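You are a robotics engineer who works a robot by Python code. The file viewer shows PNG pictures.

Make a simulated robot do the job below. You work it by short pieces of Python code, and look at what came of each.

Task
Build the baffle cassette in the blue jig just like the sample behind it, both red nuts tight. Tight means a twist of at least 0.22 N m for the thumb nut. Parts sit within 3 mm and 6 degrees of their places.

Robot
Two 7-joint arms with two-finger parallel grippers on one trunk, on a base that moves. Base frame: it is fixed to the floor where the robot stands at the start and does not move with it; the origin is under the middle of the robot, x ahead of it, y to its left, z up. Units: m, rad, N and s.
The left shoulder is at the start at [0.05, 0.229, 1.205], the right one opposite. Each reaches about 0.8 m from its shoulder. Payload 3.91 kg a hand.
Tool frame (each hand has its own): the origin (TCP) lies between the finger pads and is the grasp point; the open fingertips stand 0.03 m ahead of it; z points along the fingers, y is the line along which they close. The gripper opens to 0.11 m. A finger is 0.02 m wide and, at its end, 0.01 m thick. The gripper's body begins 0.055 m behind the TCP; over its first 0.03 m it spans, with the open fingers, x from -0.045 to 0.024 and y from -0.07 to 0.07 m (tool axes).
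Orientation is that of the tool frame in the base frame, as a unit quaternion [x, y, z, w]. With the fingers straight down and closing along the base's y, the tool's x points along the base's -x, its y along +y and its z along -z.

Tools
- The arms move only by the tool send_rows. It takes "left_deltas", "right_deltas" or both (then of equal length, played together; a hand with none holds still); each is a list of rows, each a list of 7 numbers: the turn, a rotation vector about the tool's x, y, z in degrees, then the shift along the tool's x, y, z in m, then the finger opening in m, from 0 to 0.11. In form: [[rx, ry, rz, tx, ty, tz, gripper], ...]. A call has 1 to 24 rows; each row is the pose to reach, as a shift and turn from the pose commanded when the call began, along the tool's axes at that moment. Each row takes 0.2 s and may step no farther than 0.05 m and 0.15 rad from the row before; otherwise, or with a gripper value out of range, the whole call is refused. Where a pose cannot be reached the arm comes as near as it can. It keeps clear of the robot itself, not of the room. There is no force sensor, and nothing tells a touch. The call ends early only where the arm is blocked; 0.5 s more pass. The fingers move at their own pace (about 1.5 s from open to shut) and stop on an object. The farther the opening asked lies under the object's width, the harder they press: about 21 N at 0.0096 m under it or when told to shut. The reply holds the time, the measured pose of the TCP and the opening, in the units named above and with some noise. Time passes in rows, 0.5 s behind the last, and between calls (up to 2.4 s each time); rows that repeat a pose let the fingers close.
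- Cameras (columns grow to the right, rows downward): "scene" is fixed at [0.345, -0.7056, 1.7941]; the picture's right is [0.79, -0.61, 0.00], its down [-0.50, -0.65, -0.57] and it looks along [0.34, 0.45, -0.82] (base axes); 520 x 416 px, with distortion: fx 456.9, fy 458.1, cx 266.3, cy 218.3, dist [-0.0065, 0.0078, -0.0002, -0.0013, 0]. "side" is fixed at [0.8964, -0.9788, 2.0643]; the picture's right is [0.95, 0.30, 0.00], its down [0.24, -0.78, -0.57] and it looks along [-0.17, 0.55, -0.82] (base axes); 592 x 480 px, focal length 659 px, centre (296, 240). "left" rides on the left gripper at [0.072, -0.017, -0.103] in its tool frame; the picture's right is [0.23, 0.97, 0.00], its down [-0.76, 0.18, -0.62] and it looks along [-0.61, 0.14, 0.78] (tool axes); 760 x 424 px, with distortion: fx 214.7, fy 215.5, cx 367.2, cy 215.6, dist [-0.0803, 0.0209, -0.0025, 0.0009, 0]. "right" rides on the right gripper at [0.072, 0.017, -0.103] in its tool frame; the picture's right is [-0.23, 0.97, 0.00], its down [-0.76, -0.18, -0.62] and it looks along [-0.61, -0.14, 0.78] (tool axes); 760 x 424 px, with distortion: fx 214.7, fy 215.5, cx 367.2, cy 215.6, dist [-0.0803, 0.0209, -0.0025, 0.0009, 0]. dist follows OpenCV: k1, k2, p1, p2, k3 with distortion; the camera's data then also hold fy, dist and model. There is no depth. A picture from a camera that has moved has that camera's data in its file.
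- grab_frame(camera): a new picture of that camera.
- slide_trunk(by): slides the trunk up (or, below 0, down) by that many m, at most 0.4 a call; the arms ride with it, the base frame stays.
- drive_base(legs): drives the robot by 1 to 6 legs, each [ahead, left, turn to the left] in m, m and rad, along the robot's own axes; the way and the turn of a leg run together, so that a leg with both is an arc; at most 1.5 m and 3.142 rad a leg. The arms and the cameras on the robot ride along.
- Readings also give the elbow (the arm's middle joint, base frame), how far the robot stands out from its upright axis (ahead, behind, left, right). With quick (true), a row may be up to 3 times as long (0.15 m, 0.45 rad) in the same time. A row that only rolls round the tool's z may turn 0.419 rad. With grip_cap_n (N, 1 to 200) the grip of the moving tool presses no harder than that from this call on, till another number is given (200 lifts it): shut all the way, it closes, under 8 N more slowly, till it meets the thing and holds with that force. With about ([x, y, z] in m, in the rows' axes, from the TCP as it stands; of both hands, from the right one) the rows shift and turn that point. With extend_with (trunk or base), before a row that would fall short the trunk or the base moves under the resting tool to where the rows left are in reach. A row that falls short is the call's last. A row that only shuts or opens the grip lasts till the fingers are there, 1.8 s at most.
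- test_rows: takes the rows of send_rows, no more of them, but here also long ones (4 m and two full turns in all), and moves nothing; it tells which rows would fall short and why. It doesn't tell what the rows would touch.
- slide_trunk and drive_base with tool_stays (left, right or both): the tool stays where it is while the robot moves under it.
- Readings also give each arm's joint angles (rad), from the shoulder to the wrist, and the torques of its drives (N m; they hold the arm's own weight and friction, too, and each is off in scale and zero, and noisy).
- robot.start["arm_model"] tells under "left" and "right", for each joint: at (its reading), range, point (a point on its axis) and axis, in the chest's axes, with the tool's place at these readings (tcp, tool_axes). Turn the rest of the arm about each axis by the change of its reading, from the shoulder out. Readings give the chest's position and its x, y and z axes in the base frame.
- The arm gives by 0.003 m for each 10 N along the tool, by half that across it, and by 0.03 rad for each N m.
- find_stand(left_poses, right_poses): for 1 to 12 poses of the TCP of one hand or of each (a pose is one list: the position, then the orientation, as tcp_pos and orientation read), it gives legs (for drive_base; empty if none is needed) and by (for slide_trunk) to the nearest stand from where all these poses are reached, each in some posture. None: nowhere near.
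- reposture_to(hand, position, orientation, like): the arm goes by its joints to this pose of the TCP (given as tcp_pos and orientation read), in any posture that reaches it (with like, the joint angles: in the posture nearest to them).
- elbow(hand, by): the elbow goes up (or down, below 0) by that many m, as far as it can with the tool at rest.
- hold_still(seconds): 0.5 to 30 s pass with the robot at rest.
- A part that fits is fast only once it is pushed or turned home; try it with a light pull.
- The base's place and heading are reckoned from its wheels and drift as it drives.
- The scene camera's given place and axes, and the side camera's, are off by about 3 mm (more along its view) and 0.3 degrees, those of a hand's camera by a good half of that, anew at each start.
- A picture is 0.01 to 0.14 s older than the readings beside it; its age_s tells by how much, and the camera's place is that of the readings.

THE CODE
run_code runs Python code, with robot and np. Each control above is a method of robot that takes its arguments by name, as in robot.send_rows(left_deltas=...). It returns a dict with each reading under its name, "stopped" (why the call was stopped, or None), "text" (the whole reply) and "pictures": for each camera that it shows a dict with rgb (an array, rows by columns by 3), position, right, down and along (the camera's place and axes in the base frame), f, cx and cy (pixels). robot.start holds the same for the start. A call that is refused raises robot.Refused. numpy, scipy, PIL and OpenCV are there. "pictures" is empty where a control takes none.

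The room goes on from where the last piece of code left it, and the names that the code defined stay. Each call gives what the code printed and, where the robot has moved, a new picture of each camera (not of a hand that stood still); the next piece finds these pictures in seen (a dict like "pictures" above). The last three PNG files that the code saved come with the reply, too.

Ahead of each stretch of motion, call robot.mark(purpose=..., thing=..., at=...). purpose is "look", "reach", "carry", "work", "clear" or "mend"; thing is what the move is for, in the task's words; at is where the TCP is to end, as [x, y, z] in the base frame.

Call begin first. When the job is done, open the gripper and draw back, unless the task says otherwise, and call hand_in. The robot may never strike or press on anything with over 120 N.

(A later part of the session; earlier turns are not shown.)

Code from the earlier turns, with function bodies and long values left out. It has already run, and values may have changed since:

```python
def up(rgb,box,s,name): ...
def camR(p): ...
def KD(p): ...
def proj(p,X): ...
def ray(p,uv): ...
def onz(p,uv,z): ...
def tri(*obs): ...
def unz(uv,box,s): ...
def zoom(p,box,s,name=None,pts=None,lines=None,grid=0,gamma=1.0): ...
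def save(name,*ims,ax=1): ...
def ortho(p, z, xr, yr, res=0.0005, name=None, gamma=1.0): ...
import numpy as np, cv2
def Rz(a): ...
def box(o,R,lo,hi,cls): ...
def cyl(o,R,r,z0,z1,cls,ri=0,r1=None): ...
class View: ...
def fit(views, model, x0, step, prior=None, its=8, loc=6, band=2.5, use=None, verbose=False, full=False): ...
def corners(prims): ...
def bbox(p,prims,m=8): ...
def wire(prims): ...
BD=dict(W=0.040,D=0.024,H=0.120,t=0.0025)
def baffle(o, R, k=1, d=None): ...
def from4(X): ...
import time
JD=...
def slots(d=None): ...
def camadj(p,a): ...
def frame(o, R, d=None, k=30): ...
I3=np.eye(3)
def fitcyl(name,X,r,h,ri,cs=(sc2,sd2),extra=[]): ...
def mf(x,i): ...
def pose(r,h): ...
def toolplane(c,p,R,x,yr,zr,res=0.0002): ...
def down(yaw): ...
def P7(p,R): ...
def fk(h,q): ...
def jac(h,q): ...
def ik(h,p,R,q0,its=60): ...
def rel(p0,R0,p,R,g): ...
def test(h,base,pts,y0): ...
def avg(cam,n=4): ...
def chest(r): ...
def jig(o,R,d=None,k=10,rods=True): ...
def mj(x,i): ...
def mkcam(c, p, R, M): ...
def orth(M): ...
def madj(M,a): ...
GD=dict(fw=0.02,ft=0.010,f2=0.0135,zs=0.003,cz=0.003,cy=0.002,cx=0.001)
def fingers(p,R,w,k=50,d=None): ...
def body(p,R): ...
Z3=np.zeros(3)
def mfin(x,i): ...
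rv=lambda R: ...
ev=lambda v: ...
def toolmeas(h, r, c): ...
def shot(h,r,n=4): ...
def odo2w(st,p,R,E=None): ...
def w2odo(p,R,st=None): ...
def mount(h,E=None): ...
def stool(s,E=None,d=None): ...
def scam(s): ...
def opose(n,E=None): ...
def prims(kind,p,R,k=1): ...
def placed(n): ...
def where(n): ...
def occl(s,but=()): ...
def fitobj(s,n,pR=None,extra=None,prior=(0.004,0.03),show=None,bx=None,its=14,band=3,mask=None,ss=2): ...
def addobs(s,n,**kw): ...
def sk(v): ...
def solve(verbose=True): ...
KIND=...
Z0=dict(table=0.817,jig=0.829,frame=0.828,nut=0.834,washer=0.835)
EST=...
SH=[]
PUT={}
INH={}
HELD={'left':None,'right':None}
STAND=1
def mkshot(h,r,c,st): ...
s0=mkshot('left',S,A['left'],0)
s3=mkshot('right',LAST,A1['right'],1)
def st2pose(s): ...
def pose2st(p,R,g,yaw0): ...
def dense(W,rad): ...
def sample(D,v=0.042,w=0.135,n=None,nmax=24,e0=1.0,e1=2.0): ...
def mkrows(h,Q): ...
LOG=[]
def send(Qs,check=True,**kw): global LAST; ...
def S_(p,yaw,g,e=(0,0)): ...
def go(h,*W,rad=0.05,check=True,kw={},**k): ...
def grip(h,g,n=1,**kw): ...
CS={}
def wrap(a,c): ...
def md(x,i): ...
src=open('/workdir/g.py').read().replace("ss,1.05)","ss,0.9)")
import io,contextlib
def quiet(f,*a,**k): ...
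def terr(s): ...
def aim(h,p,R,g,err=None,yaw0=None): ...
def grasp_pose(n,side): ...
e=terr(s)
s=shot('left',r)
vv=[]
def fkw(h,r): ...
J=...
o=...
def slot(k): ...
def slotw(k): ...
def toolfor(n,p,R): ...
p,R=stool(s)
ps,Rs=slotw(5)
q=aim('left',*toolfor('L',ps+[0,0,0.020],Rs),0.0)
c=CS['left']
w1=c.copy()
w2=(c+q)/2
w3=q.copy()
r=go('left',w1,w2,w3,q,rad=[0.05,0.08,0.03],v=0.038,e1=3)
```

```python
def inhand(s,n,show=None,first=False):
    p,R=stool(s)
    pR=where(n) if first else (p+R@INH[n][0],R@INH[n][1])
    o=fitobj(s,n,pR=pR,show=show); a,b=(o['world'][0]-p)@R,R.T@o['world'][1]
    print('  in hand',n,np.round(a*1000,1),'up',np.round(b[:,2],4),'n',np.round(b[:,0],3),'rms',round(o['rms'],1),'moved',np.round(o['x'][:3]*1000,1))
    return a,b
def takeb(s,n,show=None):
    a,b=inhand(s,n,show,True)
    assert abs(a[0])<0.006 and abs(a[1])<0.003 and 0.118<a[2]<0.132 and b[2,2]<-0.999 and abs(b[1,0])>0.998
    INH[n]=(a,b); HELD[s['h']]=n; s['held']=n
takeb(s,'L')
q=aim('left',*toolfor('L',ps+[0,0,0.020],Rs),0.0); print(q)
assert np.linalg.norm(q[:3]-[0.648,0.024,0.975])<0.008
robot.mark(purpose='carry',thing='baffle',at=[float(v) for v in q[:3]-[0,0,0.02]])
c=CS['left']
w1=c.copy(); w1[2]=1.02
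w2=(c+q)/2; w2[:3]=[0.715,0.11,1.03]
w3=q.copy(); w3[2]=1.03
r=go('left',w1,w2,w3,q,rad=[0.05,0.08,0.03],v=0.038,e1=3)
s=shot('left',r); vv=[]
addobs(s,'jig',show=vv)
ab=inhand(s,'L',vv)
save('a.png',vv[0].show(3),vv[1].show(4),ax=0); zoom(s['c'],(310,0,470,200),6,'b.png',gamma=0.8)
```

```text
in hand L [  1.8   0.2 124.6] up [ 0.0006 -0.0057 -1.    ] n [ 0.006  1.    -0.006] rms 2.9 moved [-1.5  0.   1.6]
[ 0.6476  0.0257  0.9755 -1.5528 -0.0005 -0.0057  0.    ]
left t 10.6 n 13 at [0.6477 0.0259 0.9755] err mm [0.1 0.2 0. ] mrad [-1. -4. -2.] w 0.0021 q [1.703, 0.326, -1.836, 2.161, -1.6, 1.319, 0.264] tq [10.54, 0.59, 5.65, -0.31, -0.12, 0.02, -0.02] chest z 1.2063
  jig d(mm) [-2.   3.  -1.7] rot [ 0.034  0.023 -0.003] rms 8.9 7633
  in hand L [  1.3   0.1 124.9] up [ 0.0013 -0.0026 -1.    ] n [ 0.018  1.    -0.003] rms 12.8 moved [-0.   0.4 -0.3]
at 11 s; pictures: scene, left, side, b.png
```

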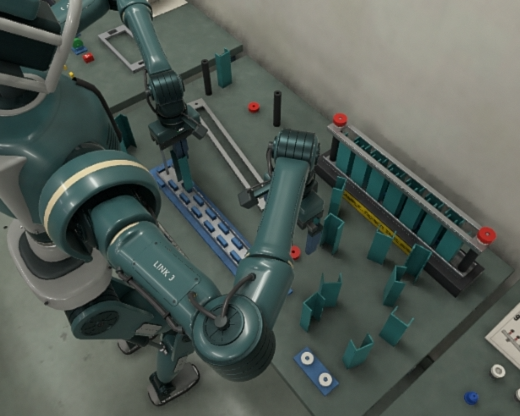

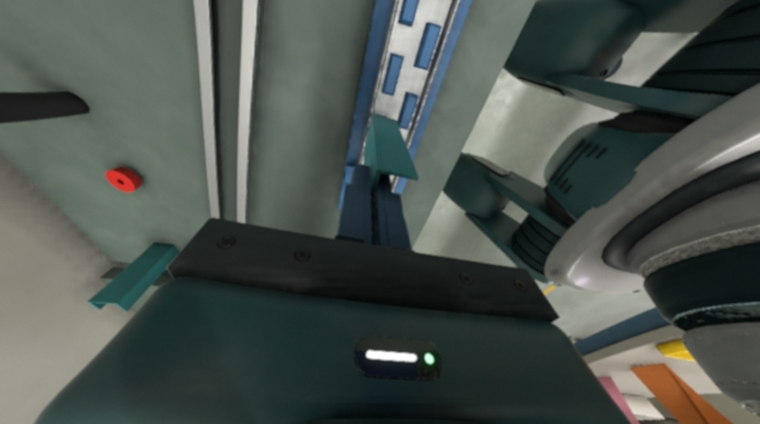

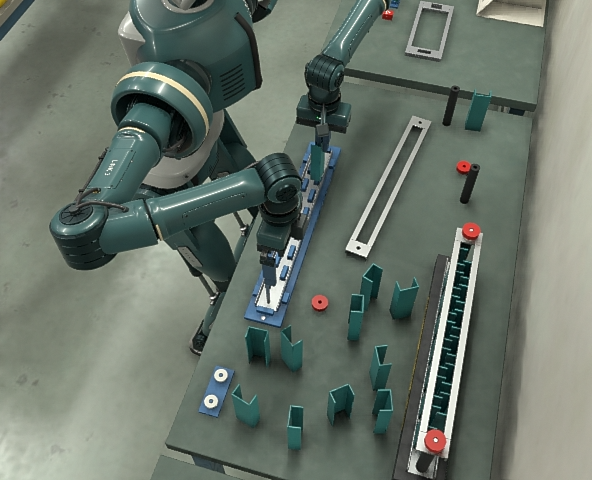

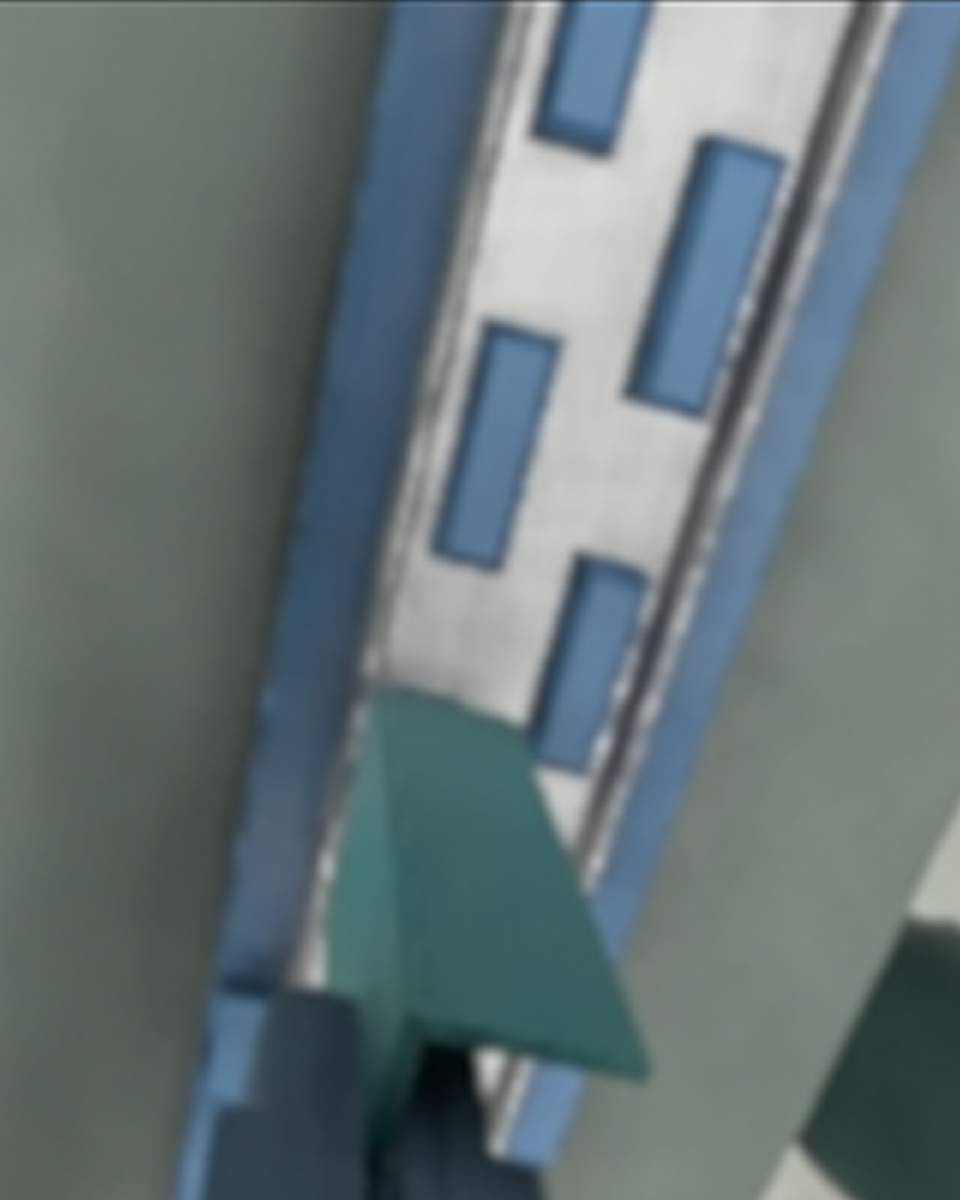

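```python
s['obs'].pop('jig')
open('/workdir/m2.py','w').write('''
def jig(o,R,d=None,k=10,rods=True):
    d=d or JD; o=np.asarray(o)
    if np.isscalar(R): R=Rz(R)
    c=lambda *a:[k+i for i in a]
    P=[box(o,R,(-d['bw']/2,-d['bl']/2,-d['bt']),(d['bw']/2,d['bl']/2,-d['bz']),c(1,1,2,2,0,0)),
       box(o,R,(-d['cw']/2,-d['cl']/2,-d['bz']),(d['cw']/2,d['cl']/2,0),c(4,4,4,4,3,3))]
    for s in(-1,1):
        hx,hz=d['lt']/2,(d['liph']+d['bz'])/2; n=np.array([-s*d['fz'],0,d['fx']]); kk=k+(s>0)*20
        P.append(box(o,R,(s*d['cw']/2,-d['cl']/2,-d['bz']),(s*(d['cw']/2+d['lt']),d['cl']/2,d['liph']),[kk+5,kk+6,k+4,k+4,kk+7,kk+7])+([(n,n@[-s*hx,0,hz-d['fz']],k+22+(s>0))],))
        if rods:
            P.append(cyl(o+R@[0,s*d['rod'],0],R,d['rr'],0,d['rh']-d['th'],c(13,13,13)))
            P.append(cyl(o+R@[0,s*d['rod'],0],R,d['rr'],d['rh']-d['th'],d['rh'],c(14,15,15)))
        P.append(box(o,R,(-0.019,s*(d['cl']/2+0.0005),-d['bz']),(0.019,s*(d['cl']/2+0.0095),0.006),[-1]*6))
        P.append(cyl(o+R@[0,s*0.2505,0],R,0.005,-d['bz'],0.001,[-1]*3))
        for t in(-1,1):
            P.append(box(o,R,(t*(d['cw']/2+d['lt']+.0005),s*0.186,-d['bz']),(t*0.036,s*0.214,0.006),[-1]*6))
    hx,hy,hz=d['lw']/2,d['ll']/2,d['lh']/2
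    for s,y in slots(d):
        pl=[]
        for sg in(-1,1):
            n=np.array([0,sg*d['chz'],d['chy']]); pl.append((n,n@[0,sg*hy,hz-d['chz']],k+16+(sg>0)))
            n=np.array([sg*d['chz'],0,d['chx'] if sg==s else d['chi']]); pl.append((n,n@[sg*hx,0,hz-d['chz']],k+18+(sg>0)))
        P.append(box(o,R,(s*d['off']-hx,y-hy,0),(s*d['off']+hx,y+hy,d['lh']),c(8,9,10,11,12,12))+(pl,))
    return P
''')
exec(open('/workdir/m2.py').read()); JD.update(fz=0.004,fx=0.0012,chi=0.001,chy=0.0012,chx=0.001,bz=0.004,bt=0.014,cl=0.469)
jk=['ll','lw','lh','off','cw','lt','liph','bw','bl','bz','chz','chy','chx','chi','fz','fx','rr','rh']
shs=[s,s3,s0]; cams=[scam(t) for t in shs]; ocs=[occl(t,('jig',)) for t in shs]; pj,Rj=opose('jig'); nk=len(jk)
def mj(x,i):
    d=dict(JD); d.update(zip(jk,x[:nk]))
    return jig(pj,Rj,d)+ocs[i], camadj(cams[i],x[nk+6*i:nk+6+6*i])
vs=[View(cams[0],(335,0,480,170),3,0.9),View(cams[1],(330,0,680,122),2,0.9),View(cams[2],(140,90,410,210),3,0.9)]
x0=np.r_[[JD[k] for k in jk],np.zeros(18)]
t0=time.time()
x,s_,r_=fit(vs,mj,x0,np.r_[[.0004]*nk,([.0005]*3+[.0015]*3)*3],np.r_[[.001]*nk,([.002]*3+[.001]*3)*3],its=12,loc=10,band=3,dep=lambda i,j:j<nk or (j-nk)//6==i)
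print({k:round(float(a)*1000,1) for k,a in zip(jk,x[:nk])},x[nk:].reshape(3,6)*1000,r_,time.time()-t0)
xj3=x
save('a.png',vs[0].show(3)); save('b.png',*np.split(vs[1].show(4),3,1),ax=0)
```

```text
{'ll': 34.1, 'lw': 11.5, 'lh': 12.9, 'off': 12.2, 'cw': 44.5, 'lt': 3.6, 'liph': 11.0, 'bw': 81.4, 'bl': 527.1, 'bz': 6.3, 'chz': 4.5, 'chy': 1.6, 'chx': 1.2, 'chi': 0.7, 'fz': 7.3, 'fx': 1.1, 'rr': 3.5, 'rh': 146.9} [[ 0.708  -2.6089  0.0953 -1.144  -3.6126 -0.1029]
 [-0.0591 -0.7654  0.3466  0.5367  0.0187 -0.3818]
 [-1.029   1.1147  0.8108 -0.6322 -1.4019  0.1676]] [6.79 5.48 4.57] 247.05543041229248
at 11 s; pictures: a.png, b.png
```

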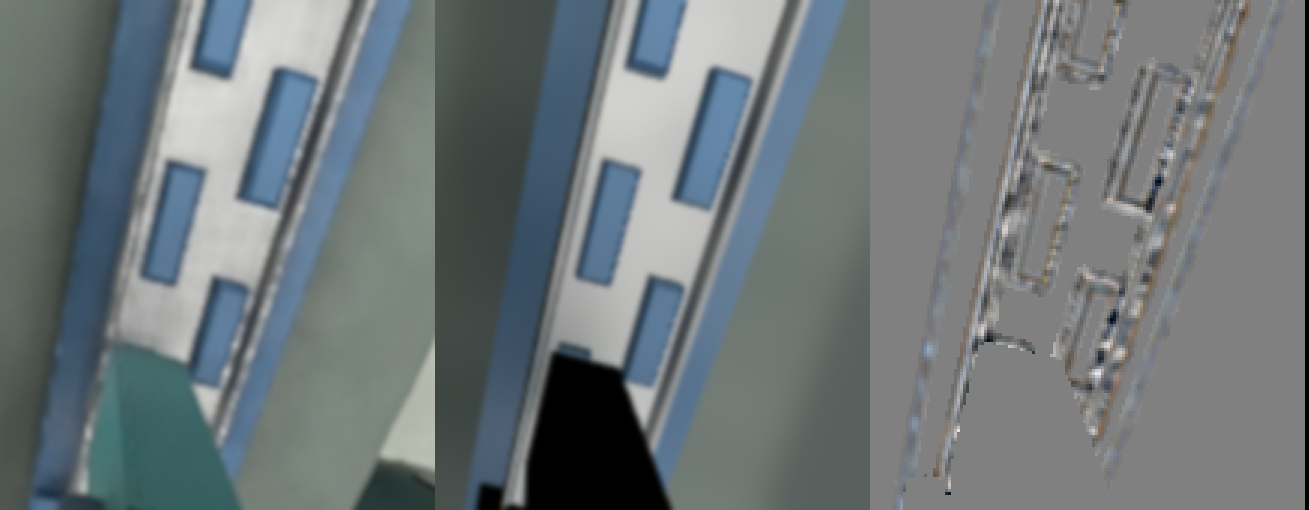

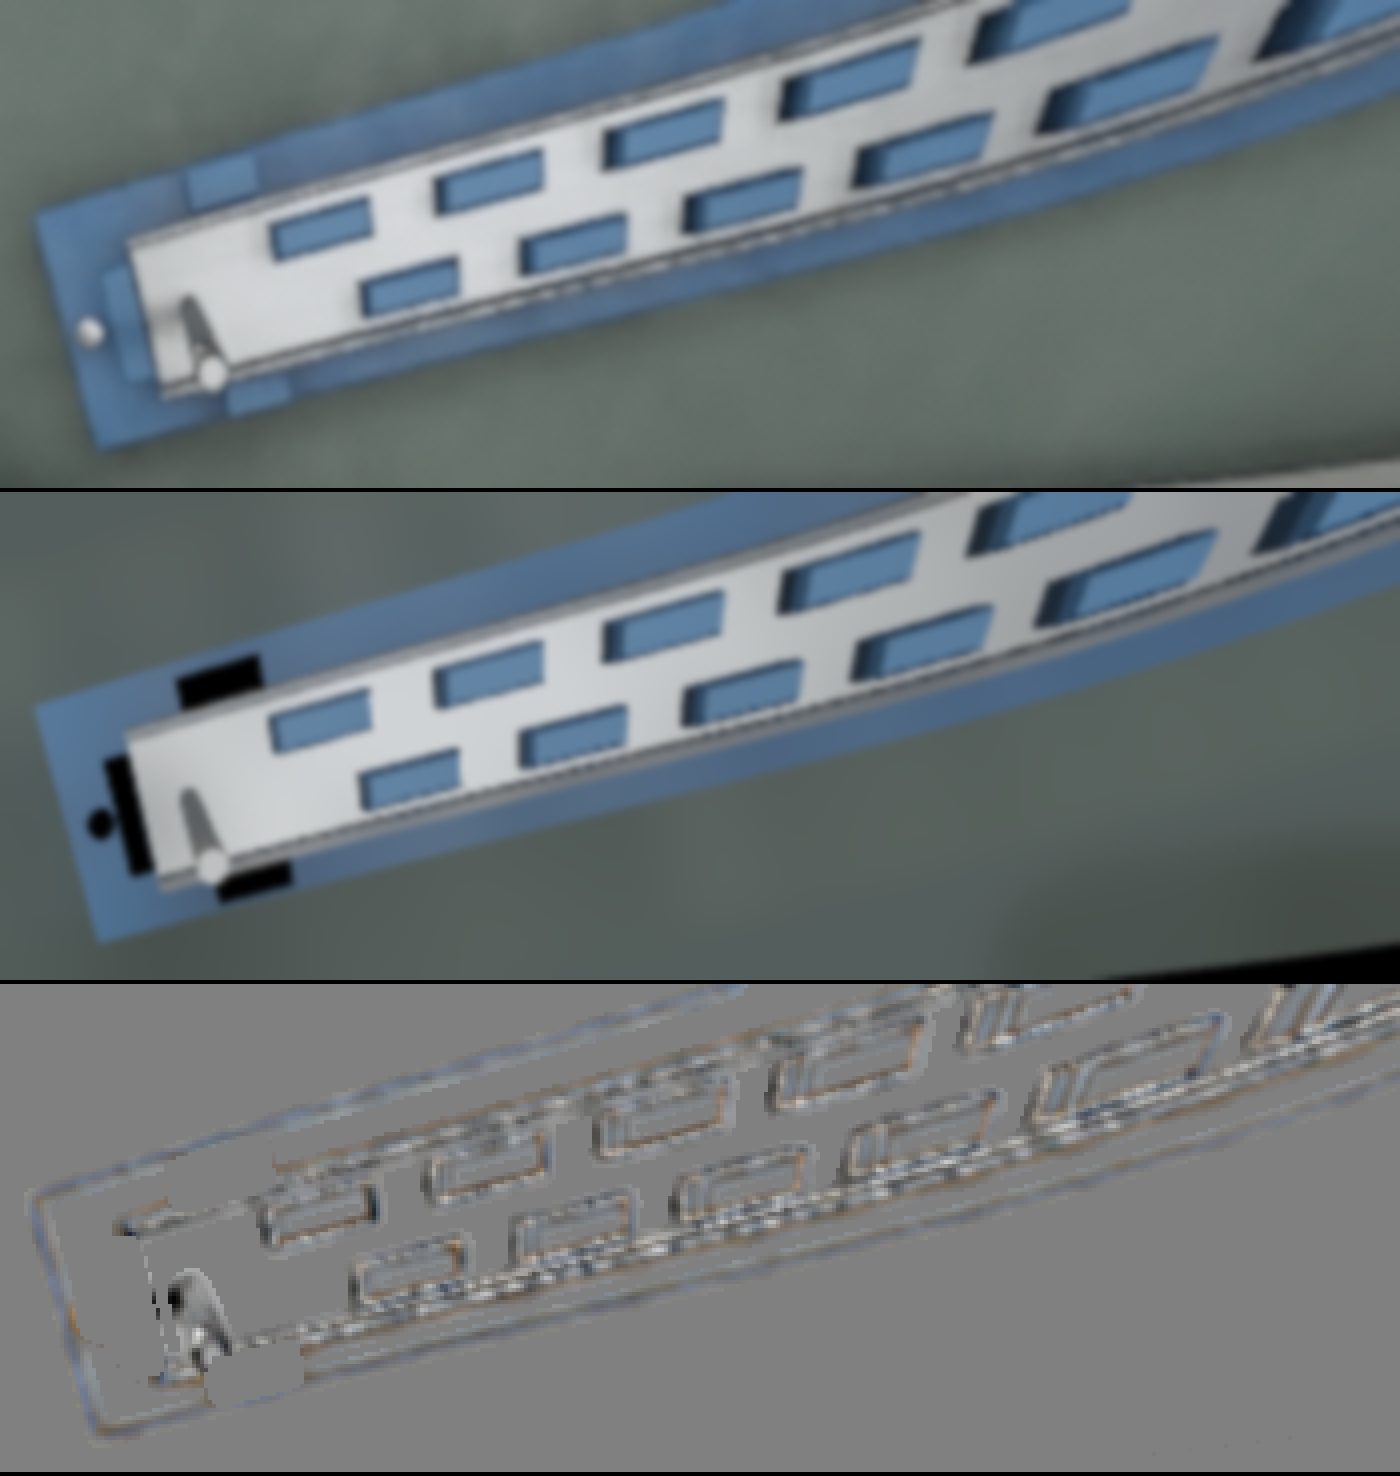

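```python
JD.update(dict(zip(jk,xj3[:nk])))
open('/workdir/m2.py','a').write('''
def occl2(s,but,pj,Rj):
    p,R=stool(s); P=fingers(p,R,s['w'],k=-1)+body(p,R)
    for n in KIND:
        if n in but or n=='jig' or n in HELD.values(): continue
        if n in PUT: P+=prims(KIND[n],pj+Rj@PUT[n][0],Rj@PUT[n][1],-1)
        elif np.linalg.norm(opose(n)[0][:2]-p[:2])<0.3: P+=prims(KIND[n],*opose(n),-1)
    return P
def relfit(s,n,k,show=None,bx=None,x0=None,its=14):
    # jig (about slot k) and held part, in one picture
    cam=scam(s); p,R=stool(s); pj,Rj=opose('jig'); a,b=slot(k) if np.isscalar(k) else k; ps=pj+Rj@a
    ih=INH[n] if n else None; kind=KIND[n] if n else None
    def poses(x):
        Q=ev(x[3:6]); Rj2=Q@Rj; pj2=ps+x[:3]-Rj2@a
        if not n: return pj2,Rj2,None,None
        Q=ev(x[9:12]); piv=np.array([0,0,0.018]); ai=piv+Q@(ih[0]-piv)+x[6:9]; return pj2,Rj2,ai,Q@ih[1]
    def model(x,i):
        pj2,Rj2,ai,bi=poses(x); P=jig(pj2,Rj2)+occl2(s,(n,),pj2,Rj2)
        return P+(prims(kind,p+R@ai,R@bi,60) if n else [])
    C=pj+np.array([[u,y,0] for u in(-.044,.044) for y in np.linspace(-.265,.265,60)])@Rj.T
    cc=(C-cam['position'])@camR(cam).T; C=C[(cc[:,2]>0.02)&(np.hypot(cc[:,0],cc[:,1])<2*cc[:,2])]; q=proj(cam,C); q=q[(q[:,1]>-10)&(q[:,1]<215)]
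    if n: q=np.r_[q,proj(cam,corners(prims(kind,p+R@ih[0],R@ih[1]))).clip(0,[760,215])]
    v=View(cam,bx or (*(q.min(0)-6),*(q.max(0)+6)),2,0.9)
    st=np.r_[[.0005]*3,.004,.004,.003,.0002,.0002,.0004,.003,.003,.006]; pr=np.r_[.004,.004,.0008,.0008,.0008,.005,.0003,.0002,.0002,.002,.002,.005]
    if not n: st[6:]=0
    x=np.zeros(12) if x0 is None else np.array(x0,float)
    st0=st.copy(); st0[2:5]=0; st0[6:]=0
    x1,_,_=fit([v],model,x,st0,pr,its=6,loc=10,band=4)
    x,sd_,rms=fit([v],model,x1,st,pr,its=its-6,loc=10,band=3)
    pj2,Rj2,ai,bi=poses(x)
    if show is not None: show.append(v)
    out=dict(pj=pj2,Rj=Rj2,x=x,slot=(pj2+Rj2@a,Rj2@b))
    print('  jig seen off by',np.round(x[:3]*1000,1),'mm',np.round(x[3:6]*1000,1),'mrad; sd',np.round(sd_[:3]*1000,2),'rms',rms)
    if n:
        pb,Rb=p+R@ai,R@bi; out['inh']=(ai,bi); out['err']=(pb-out['slot'][0]); out['rerr']=rv(Rb@(Rz(np.arctan2(Rj2[1,0],Rj2[0,0]))@b).T)
        print('  in hand',np.round(ai*1000,1),'shift',np.round(x[6:]*1000,1),'| part minus place: mm',np.round(out['err']*1000,1),'mrad',np.round(out['rerr']*1000,1))
    return out
''')
exec(open('/workdir/m2.py').read())
t0=time.time(); vv=[]; rf=relfit(s,'L',5,vv); print(time.time()-t0)
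save('a.png',vv[0].show(3))
```

```text
  jig seen off by [-1.6  2.9  0.2] mm [-0.3  1.9 -0.4] mrad; sd [0.02 0.02 0.06] rms [6.79]
  in hand [  1.3   0.2 124.6] shift [-0.1  0.  -0.   0.  -2.7 -2.5] | part minus place: mm [ 1.5 -0.8 20.4] mrad [ 3.4 -3.7 -2.4]
22.910297870635986
at 11 s; pictures: a.png
```

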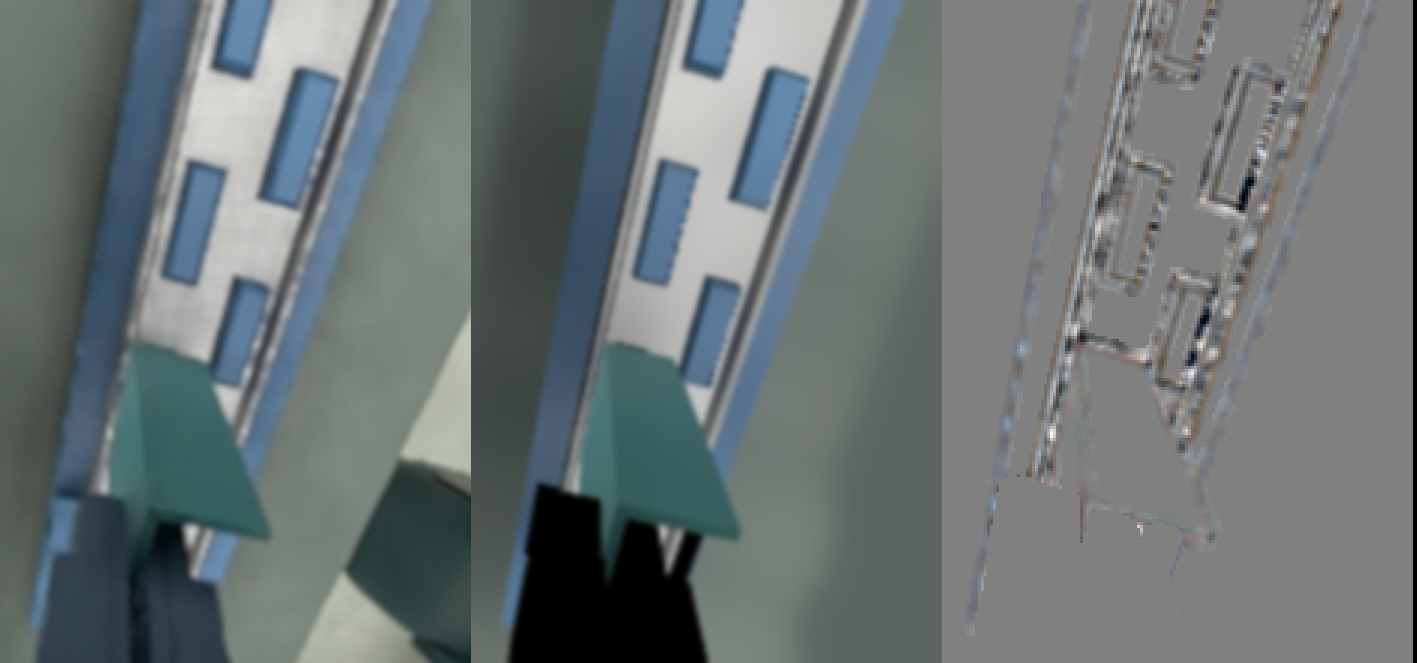

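```python
def lower(h,err,extra=0.0005,n=4,first=0.004,rerr=None):
    c=CS[h].copy(); q=c.copy(); Q0=w2odo(Z3,I3)[1]; e=Q0@err
    q[:2]-=e[:2]; q[2]-=e[2]+extra
    if rerr is not None: q[3]-=rerr[2]
    Q=[]
    for i in range(n):
        t=q.copy(); t[2]=c[2]-first+(q[2]-c[2]+first)*i/(n-1); Q.append(t)
    return send({h:np.array(Q)})
r=lower('left',rf['err'])
s=shot('left',r); INH['L']=rf['inh']; vv=[]; rf2=relfit(s,'L',5,vv,x0=np.r_[rf['x'][:6],np.zeros(6)])
save('a.png',vv[0].show(3))
```

```text
left t 11.8 n 4 at [0.6455 0.0263 0.9543] err mm [-0.6 -0.2 -0.2] mrad [ 3. -6. -4.] w 0.0021 q [1.663, 0.318, -1.874, 2.154, -1.66, 1.297, 0.276] tq [10.55, 0.64, 5.51, 0.38, -0.05, -0.04, 0.01] chest z 1.2063
  jig seen off by [-1.1  3.2 -0.4] mm [-0.7  4.8  1.2] mrad; sd [0.02 0.02 0.06] rms [7.15]
  in hand [  1.4  -0.3 124.5] shift [ 0.1 -0.  -0.1  4.7 -0.6 -0.8] | part minus place: mm [ 0.3 -0.4 -0.1] mrad [ 4.7 -8.5 -2.7]
at 12 s; pictures: scene, left, side, a.png
```

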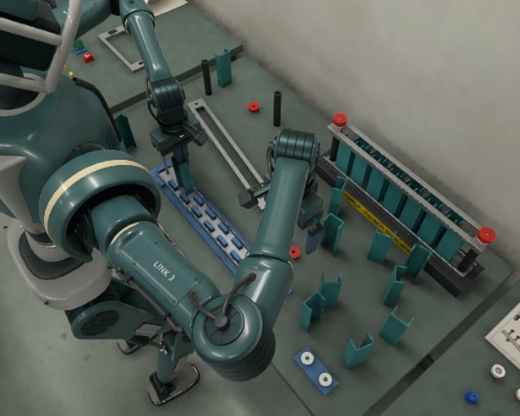

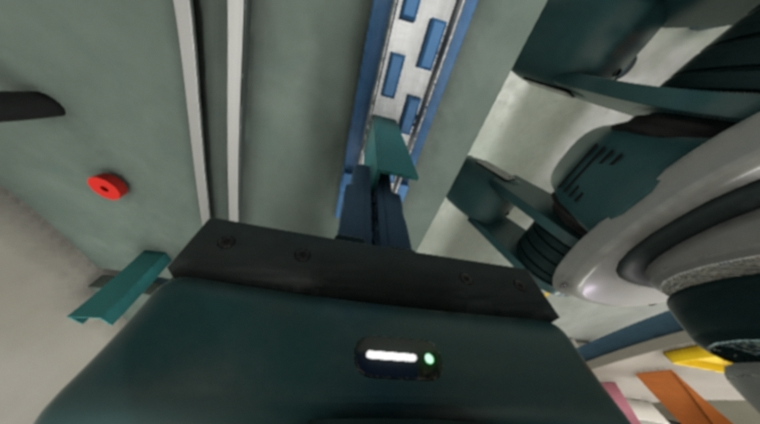

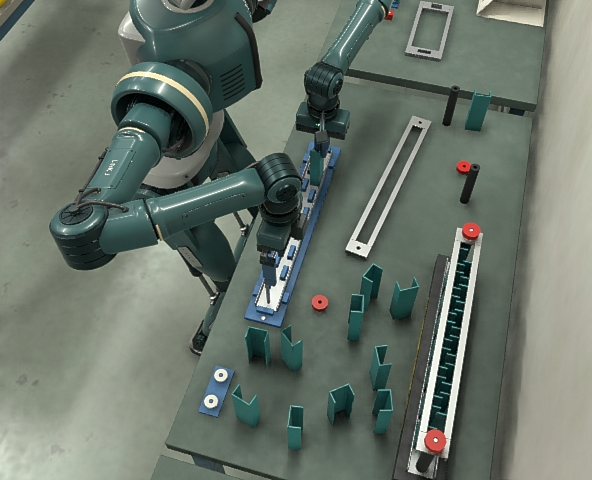

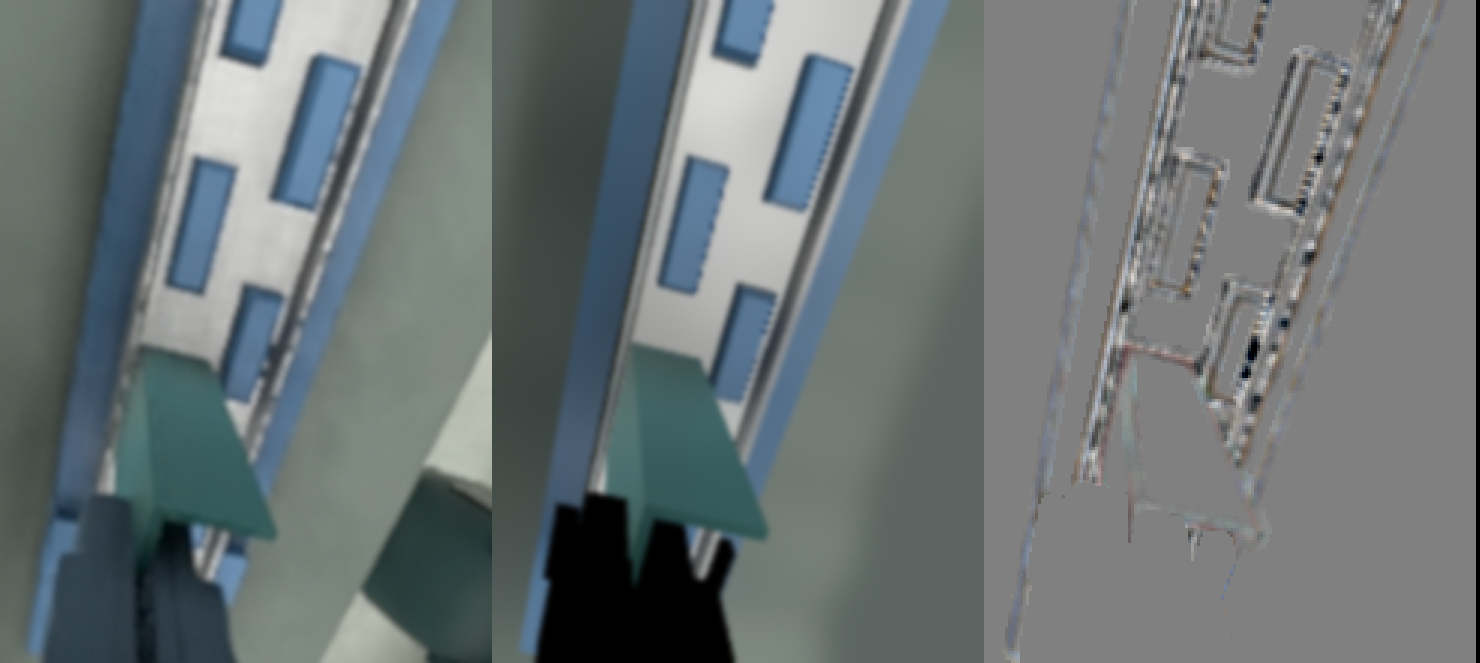

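```python
open('/workdir/m2.py','a').write('''
def jigobs(s,rf,k):
    cam=scam(s); Rc=camR(cam); a=slot(k)[0] if np.isscalar(k) else k[0]; pc=rf['pj']+rf['Rj']@a; los=pc-cam['position']
    Sg=np.zeros((6,6)); Sg[:3,:3]=np.outer(los,los)*0.004**2+np.eye(3)*0.0003**2; Sg[3:,3:]=np.diag([0.02,0.02,0.002])**2; T=np.kron(np.eye(2),Rc)
    s['obs']['jig']=dict(p=Rc@los,R=Rc@rf['Rj'],S=T@Sg@T.T,c0=a,rms=0)
''')
exec(open('/workdir/m2.py').read())
jigobs(SH[-2],rf,5); jigobs(s,rf2,5)
robot.mark(purpose='clear',thing='baffle',at=[0.646,0.026,1.02])
r=grip('left',0.012)
s=shot('left',r); vv=[]; INH['L']=rf2['inh']; o=inhand(s,'L',vv); o0=inhand(SH[-2],'L',vv)
PUT['L']=slot(5); HELD['left']=None; s['held']=None
save('a.png',*[v.show(4) for v in vv],ax=0)
```

```text
left t 12.7 n 1 at [0.6455 0.0263 0.9543] err mm [-0.6 -0.2 -0.2] mrad [ 3. -6. -4.] w 0.0119 q [1.663, 0.316, -1.874, 2.154, -1.66, 1.297, 0.276] tq [10.96, 0.68, 5.52, 0.52, -0.09, 0.03, 0.05] chest z 1.2063
  in hand L [  0.7   0.1 125.3] up [ 0.0029 -0.0098 -0.9999] n [ 0.028  1.    -0.01 ] rms 9.0 moved [ 0.1  0.8 -0.8]
  in hand L [  0.4   0.2 126. ] up [ 0.0028  0.0024 -1.    ] n [0.036 0.999 0.003] rms 10.5 moved [-0.7  1.  -1.5]
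at 13 s; pictures: scene, left, side, a.png
```

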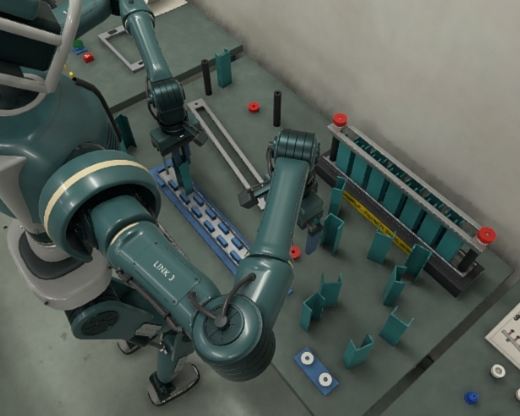

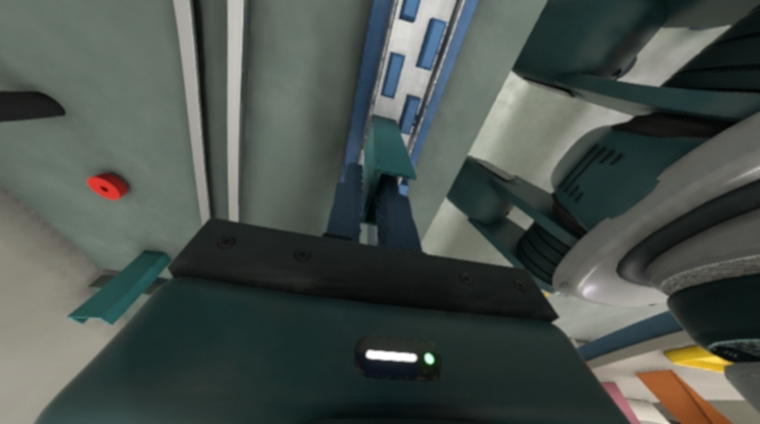

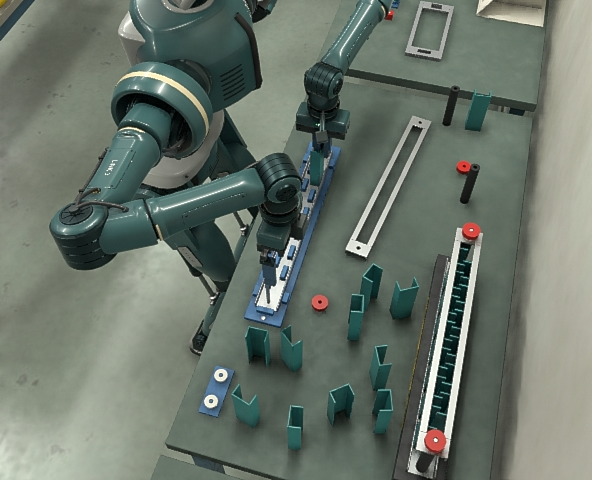

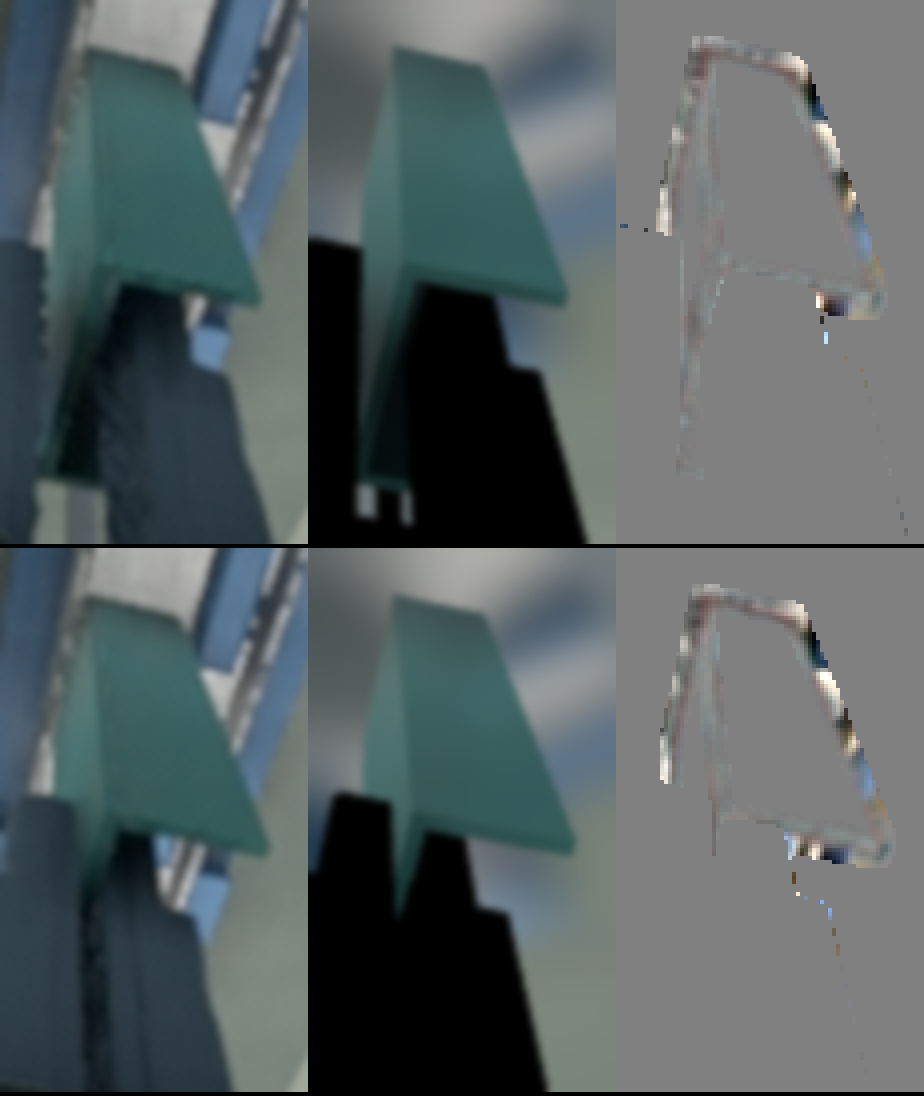

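```python
open('/workdir/m3.py','w').write('''
def sdf(pr,X):
    L=(X-pr[1])@pr[2]; h=pr[3]
    if pr[0]=='b': d=np.abs(L)-h
    else: d=np.stack([np.hypot(L[:,0],L[:,1])-h[0],np.abs(L[:,2])-h[2]],1)
    return np.linalg.norm(np.maximum(d,0),axis=1)+np.minimum(d.max(1),0)
def surf(P,d=0.006):
    out=[]
    for pr in P:
        h=pr[3]
        if pr[0]=='b':
            g=np.stack(np.meshgrid(*[np.linspace(-a,a,max(2,int(np.ceil(2*a/d))+1)) for a in h],indexing='ij'),-1).reshape(-1,3)
            g=g[(np.abs(np.abs(g)-h)<1e-9).any(1)]
        else:
            a=np.linspace(0,2*np.pi,12,endpoint=False); g=np.array([[h[0]*np.cos(t),h[0]*np.sin(t),z] for t in a for z in np.linspace(-h[2],h[2],max(2,int(2*h[2]/d)+1))])
        out.append(pr[1]+g@pr[2].T)
    return np.concatenate(out)
def obstacles(but=()):
    O={n:prims(KIND[n],*where(n)) for n in KIND if n!='jig' and n not in but and n not in HELD.values()}
    pj,Rj=opose('jig')
    O['rods']=[cyl(pj+Rj@[0,s*JD['rod'],0],Rj,0.0035,0,JD['rh'],[0]*3) for s in(-1,1)]
    O['jig']=[box(pj,Rj,(-.041,-.264,-.015),(.041,.264,0.013),[0]*6)]
    Rs=Rz(0.02); c=np.array([1.009,-0.367,0.0])
    O['sample']=[box(c,Rs,(-.028,-.237,.81),(.028,.237,.983),[0]*6),box(c,Rs,(-.058,-.262,.81),(.058,.262,.855),[0]*6)]+[cyl(c+Rs@[0,s*.2176,0],Rs,.018,.98,1.008,[0]*3) for s in(-1,1)]
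    O['table']=[box(Z3,I3,(.525,-.68,.78),(1.14,.42,EST['z']['table']),[0]*6)]
    O['next bench']=[box(Z3,I3,(.5,.42,.78),(1.14,1.5,.90),[0]*6)]
    return O
def clearance(h,Q,but=(),skip0=0,skip1=0,say=True):
    Q=np.vstack([CS[h],Q]); T=np.linspace(0,len(Q)-1,(len(Q)-1)*4+1); Qd=np.stack([np.interp(T,np.arange(len(Q)),Q[:,k]) for k in range(7)],1)
    Ql=Qd.copy()
    for i in range(1,len(Ql)): Ql[i]=Ql[i-1]+(Qd[i]-Ql[i-1])*0.35
    keep=(T>=skip0)&(T<=len(Q)-1-skip1); O=obstacles(but); n=HELD[h]
    Xb=surf([box(Z3,I3,(-.045,-.072,-.12),(.026,.072,-.053),[0]*6),box(Z3,I3,(.02,-.04,-.14),(.095,.04,-.085),[0]*6)],0.012)
    Xh=surf(prims(KIND[n],*INH[n])) if n else np.zeros((0,3)); best={}
    for t,q in list(zip(T[keep],Qd[keep]))+list(zip(T[keep],Ql[keep])):
        p,R=odo2w(STAND,*st2pose(q)); X=p+np.concatenate([Xb,Xh,surf(fingers(Z3,I3,max(q[6],0.002)),0.01)])@R.T
        for k,P in O.items():
            if len(P)<6 and k not in('table','next bench','sample','rods','jig') and np.linalg.norm(P[0][1][:2]-p[:2])>0.3: continue
            d=min(sdf(pr,X).min() for pr in P)
            if d<best.get(k,(9,))[0]: best[k]=(d,t)
    b=sorted(best.items(),key=lambda kv:kv[1][0])[:5]
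    if say: print('  clearance',[(k,round(float(d)*1000,1),float(t)) for k,(d,t) in b],'rows',len(Q)-1)
    return dict(b)
def path(h,*W,rad=0.05,**k): return sample(dense([CS[h],*W],rad),**k)
def up_(q,z,g=None):
    q=np.array(q,float); q[2]=z
    if g is not None: q[6]=g
    return q
def hoverb(h,n,side,yaw0,zc=1.025):
    p,R=grasp_pose(n,side); q=aim(h,p+[0,0,0.042],R,0.02,yaw0=yaw0); c=CS[h]
    Q=path(h,up_(c,zc),up_(q,zc),q,rad=[(0.03,0.06),(0.06,0.025)],e1=2.5)
    return Q
''')
exec(open('/workdir/m3.py').read())
Z0['table']=0.816; solve()
Q=hoverb('left','M',-1,0.0); print(Q[[0,1,2,3,-3,-2,-1]]); cl=clearance('left',Q)
assert min(v[0] for v in cl.values())>0.002
robot.mark(purpose='reach',thing='baffle',at=[float(v) for v in Q[-1][:3]-[0,0,0.042]])
r=send({'left':Q}); s=shot('left',r); vv=[]
for n in('M','sp2','nutL'): addobs(s,n,show=vv)
solve(); print(EST['o']['M'],terr(s))
save('a.png',*[v.show(4) for v in vv],ax=0)
```

```text
mounts [ 0.6614  0.1634  0.2001  2.9111  1.0591 -0.464 ] [ 0.2343 -0.0249 -0.1613  2.2725  4.5254  1.2194]
jig [ 0.6303 -0.1163  0.0241] {'table': 0.8141, 'jig': 0.8311, 'frame': 0.8312, 'nut': 0.8333, 'washer': 0.8338} stands {1: array([0., 0., 0.]), 0: array([0. , 1.2, 0.2])}
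chi [2.3, 1.0, 1.7, 0.9, 1.4, 0.8, 0.8] last d [ 0.1192 -0.7482  0.0138 -0.3666 -0.0706 -0.1681]
[[ 0.6461  0.0265  0.9759 -1.5528 -0.0005 -0.0057  0.012 ]
 [ 0.6536  0.0332  1.0145 -1.5147 -0.0004 -0.0056  0.0122]
 [ 0.6798  0.0567  1.0245 -1.3801 -0.0004 -0.0051  0.0128]
 [ 0.7062  0.0803  1.025  -1.2454 -0.0004 -0.0047  0.0135]
 [ 0.9678  0.3148  1.0141  0.0943 -0.     -0.0001  0.0199]
 [ 0.973   0.3194  0.9914  0.1209  0.      0.      0.02  ]
 [ 0.973   0.3194  0.9831  0.1209  0.      0.      0.02  ]]
  clearance [('L', 3.8, 1.5), ('M', 19.5, 16.0), ('rods', 39.7, 0.0), ('sp2', 49.3, 16.0), ('jig', 80.3, 0.0)] rows 16
left t 16.4 n 16 at [0.9718 0.3202 0.9859] err mm [-1.2  0.8  2.8] mrad [ 4. -2.  1.] w 0.0202 q [1.618, 0.513, -1.836, 0.759, -1.368, 1.436, 0.346] tq [16.26, -0.08, 4.26, -1.41, -0.1, 0.02, 0.02] chest z 1.2017
  M d(mm) [-1.6 -2.8  0.2] rot [ 0.008 -0.036  0.007] rms 4.0 1687
  sp2 d(mm) [ 0. -0.  0.] rot [0. 0. 0.] rms 11.2 10
  nutL d(mm) [-2.8 -1.5  2.6] rot [-0.027 -0.005 -0.006] rms 4.2 762
mounts [ 1.5077 -0.1312  0.2363  3.5116  1.2799 -0.3551] [ 0.2895 -0.2022 -0.1485  2.5805  4.4985  1.3314]
jig [ 0.6303 -0.117   0.0237] {'table': 0.8146, 'jig': 0.8313, 'frame': 0.8316, 'nut': 0.8344, 'washer': 0.8342} stands {1: array([0., 0., 0.]), 0: array([1.1, 0.9, 0. ])}
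chi [2.3, 1.1, 1.7, 0.9, 1.4, 0.6, 0.8, 1.4] last d [ 0.6092  0.5518 -0.1152  0.1127  0.343   0.5524]
[0.9724 0.3178 1.6952] (array([-0.0019,  0.0022,  0.0017]), array([0.0036, 0.    , 0.0011]))
at 16 s; pictures: scene, left, side, a.png
```

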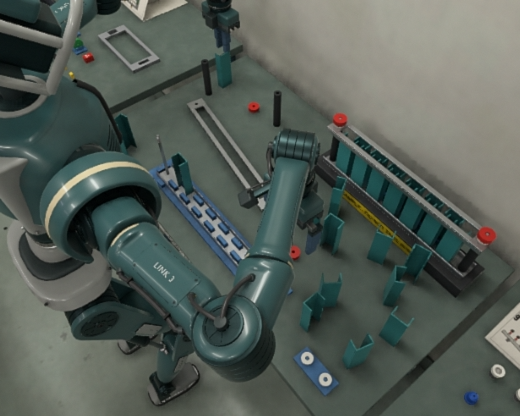

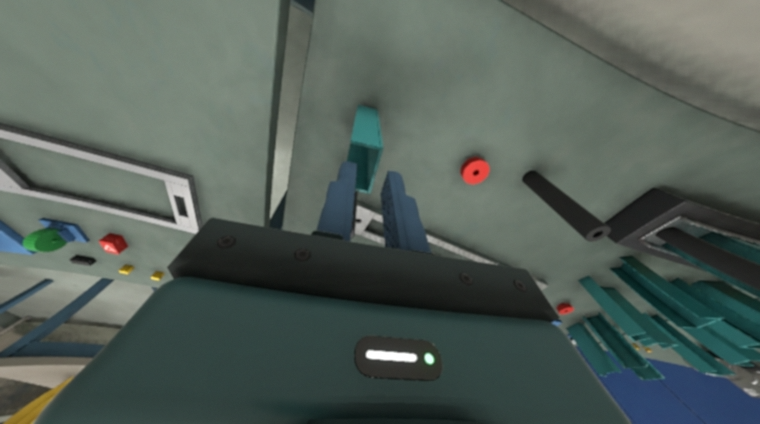

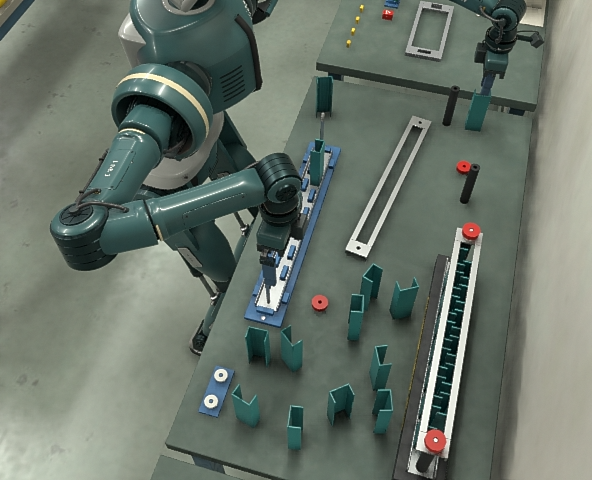

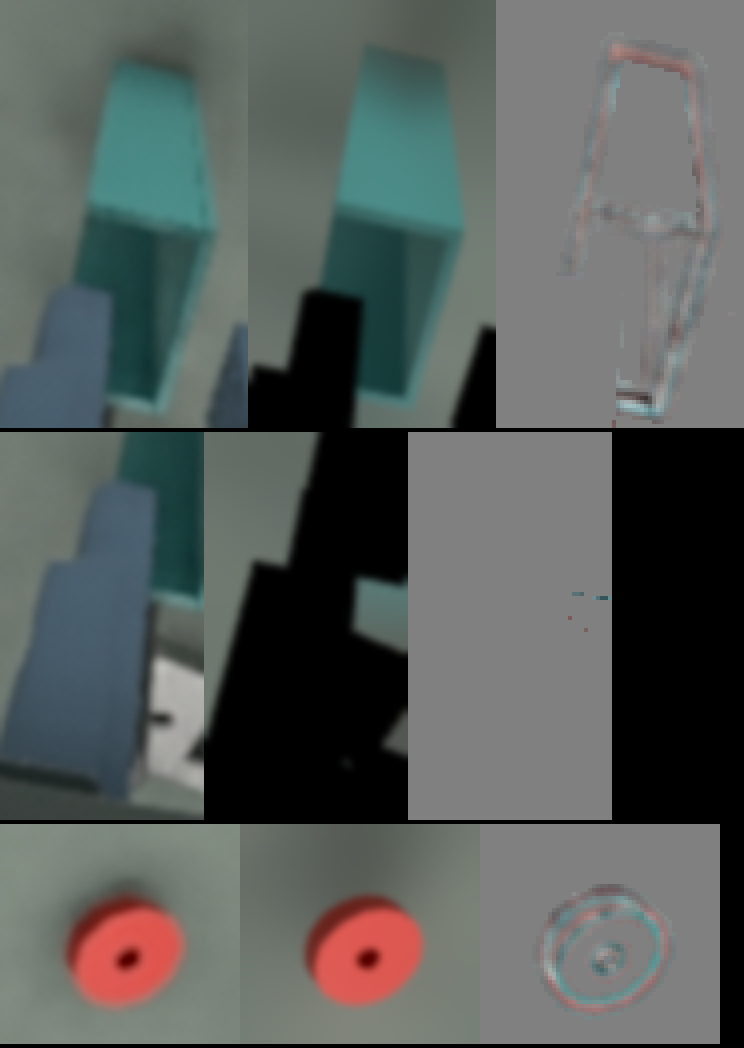

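```python
src=open('/workdir/fit.py').read()
src=src.replace("full=False,dep=None):","full=False,dep=None,lum=1.0):\n    TC=np.eye(3)-(1-lum)*np.outer([.299,.587,.114],np.ones(3))")
src=src.replace("r=(v.img-syn)[m];","r=(v.img-syn)[m]@TC;").replace("rend(v,x-d,i))[m]*w[:,None])","rend(v,x-d,i))[m]@TC*w[:,None])")
src=src.replace("def fit(views,model,x0,step,prior=None,","def fit(views,model,x0,step,prior=None,xs=None,").replace("x=np.array(x0,float); step","x=np.array(x0 if xs is None else xs,float); x0=np.array(x0,float); step")
open('/workdir/fit.py','w').write(src); BD_=dict(BD); exec(src); BD.update(BD_)
src=open('/workdir/g.py').read()
old=src[src.index("    x,sd_,rms,H=fit([v]"):src.index("    p,R=pz(x); H=")]
new="""    mod=lambda x,i:prims(kind,*pz(x))+oc; pri=[prior[0]]*3+[prior[1]]*3
    x,_,_=fit([v],mod,np.zeros(6),step,[0.004]*3+[0.003,0.003,0.03],its=7,loc=0 if kind in('baffle','nut') else 20,band=band+2,lum=0.15 if kind in('baffle','nut') else 1)
    x,sd_,rms,H=fit([v],mod,np.zeros(6),step,pri,xs=x,its=its-4,loc=12,band=band,full=True,lum=0.6)
"""
src=src.replace(old,new); open('/workdir/g.py','w').write(src); exec(src)
src=open('/workdir/m2.py').read().replace("fit([v],model,x,st0,pr,its=6","fit([v],model,np.zeros(12),st0,pr,xs=x,its=6").replace("fit([v],model,x1,st,pr,its","fit([v],model,np.zeros(12),st,pr,xs=x1,its")
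open('/workdir/m2.py','w').write(src); exec(src)
s['obs'].pop('sp2'); vv=[]
for n in('M','nutL','sp1'): addobs(s,n,show=vv)
PUT_=dict(PUT); PUT.clear()
for t in SH[:-1]:
    for n in list(t['obs']):
        if KIND[n]=='baffle': quiet(addobs,t,n)
PUT.update(PUT_)
solve(); print(EST['o']['M'],terr(s))
save('a.png',*[v.show(4) for v in vv],ax=0)
```

```text
M d(mm) [-1.8 -0.6  1.3] rot [0.    0.009 0.005] rms 2.6 1682
  nutL d(mm) [0.5 1.8 2.5] rot [-0.008 -0.001  0.003] rms 3.9 767
  sp1 d(mm) [-0.6  3.5  4.6] rot [-0.018  0.     0.029] rms 2.7 1702
mounts [ 1.5501 -0.0102  0.2923  3.6717  2.5817 -0.612 ] [ 0.2922 -0.2047 -0.1955  2.9983  4.3565  0.8053]
jig [ 0.6303 -0.1172  0.0241] {'table': 0.8153, 'jig': 0.8312, 'frame': 0.8317, 'nut': 0.8337, 'washer': 0.8346} stands {1: array([0., 0., 0.]), 0: array([1.4, 0.7, 0.1])}
chi [2.4, 1.1, 1.8, 0.8, 1.3, 0.5, 0.7, 0.9] last d [ 0.7214  0.4955 -0.5236  0.833  -0.3261  0.0462]
[0.9713 0.3173 1.6979] (array([-0.0018,  0.0022,  0.0013]), array([ 0.0044, -0.0007,  0.0006]))
at 16 s; pictures: a.png
```

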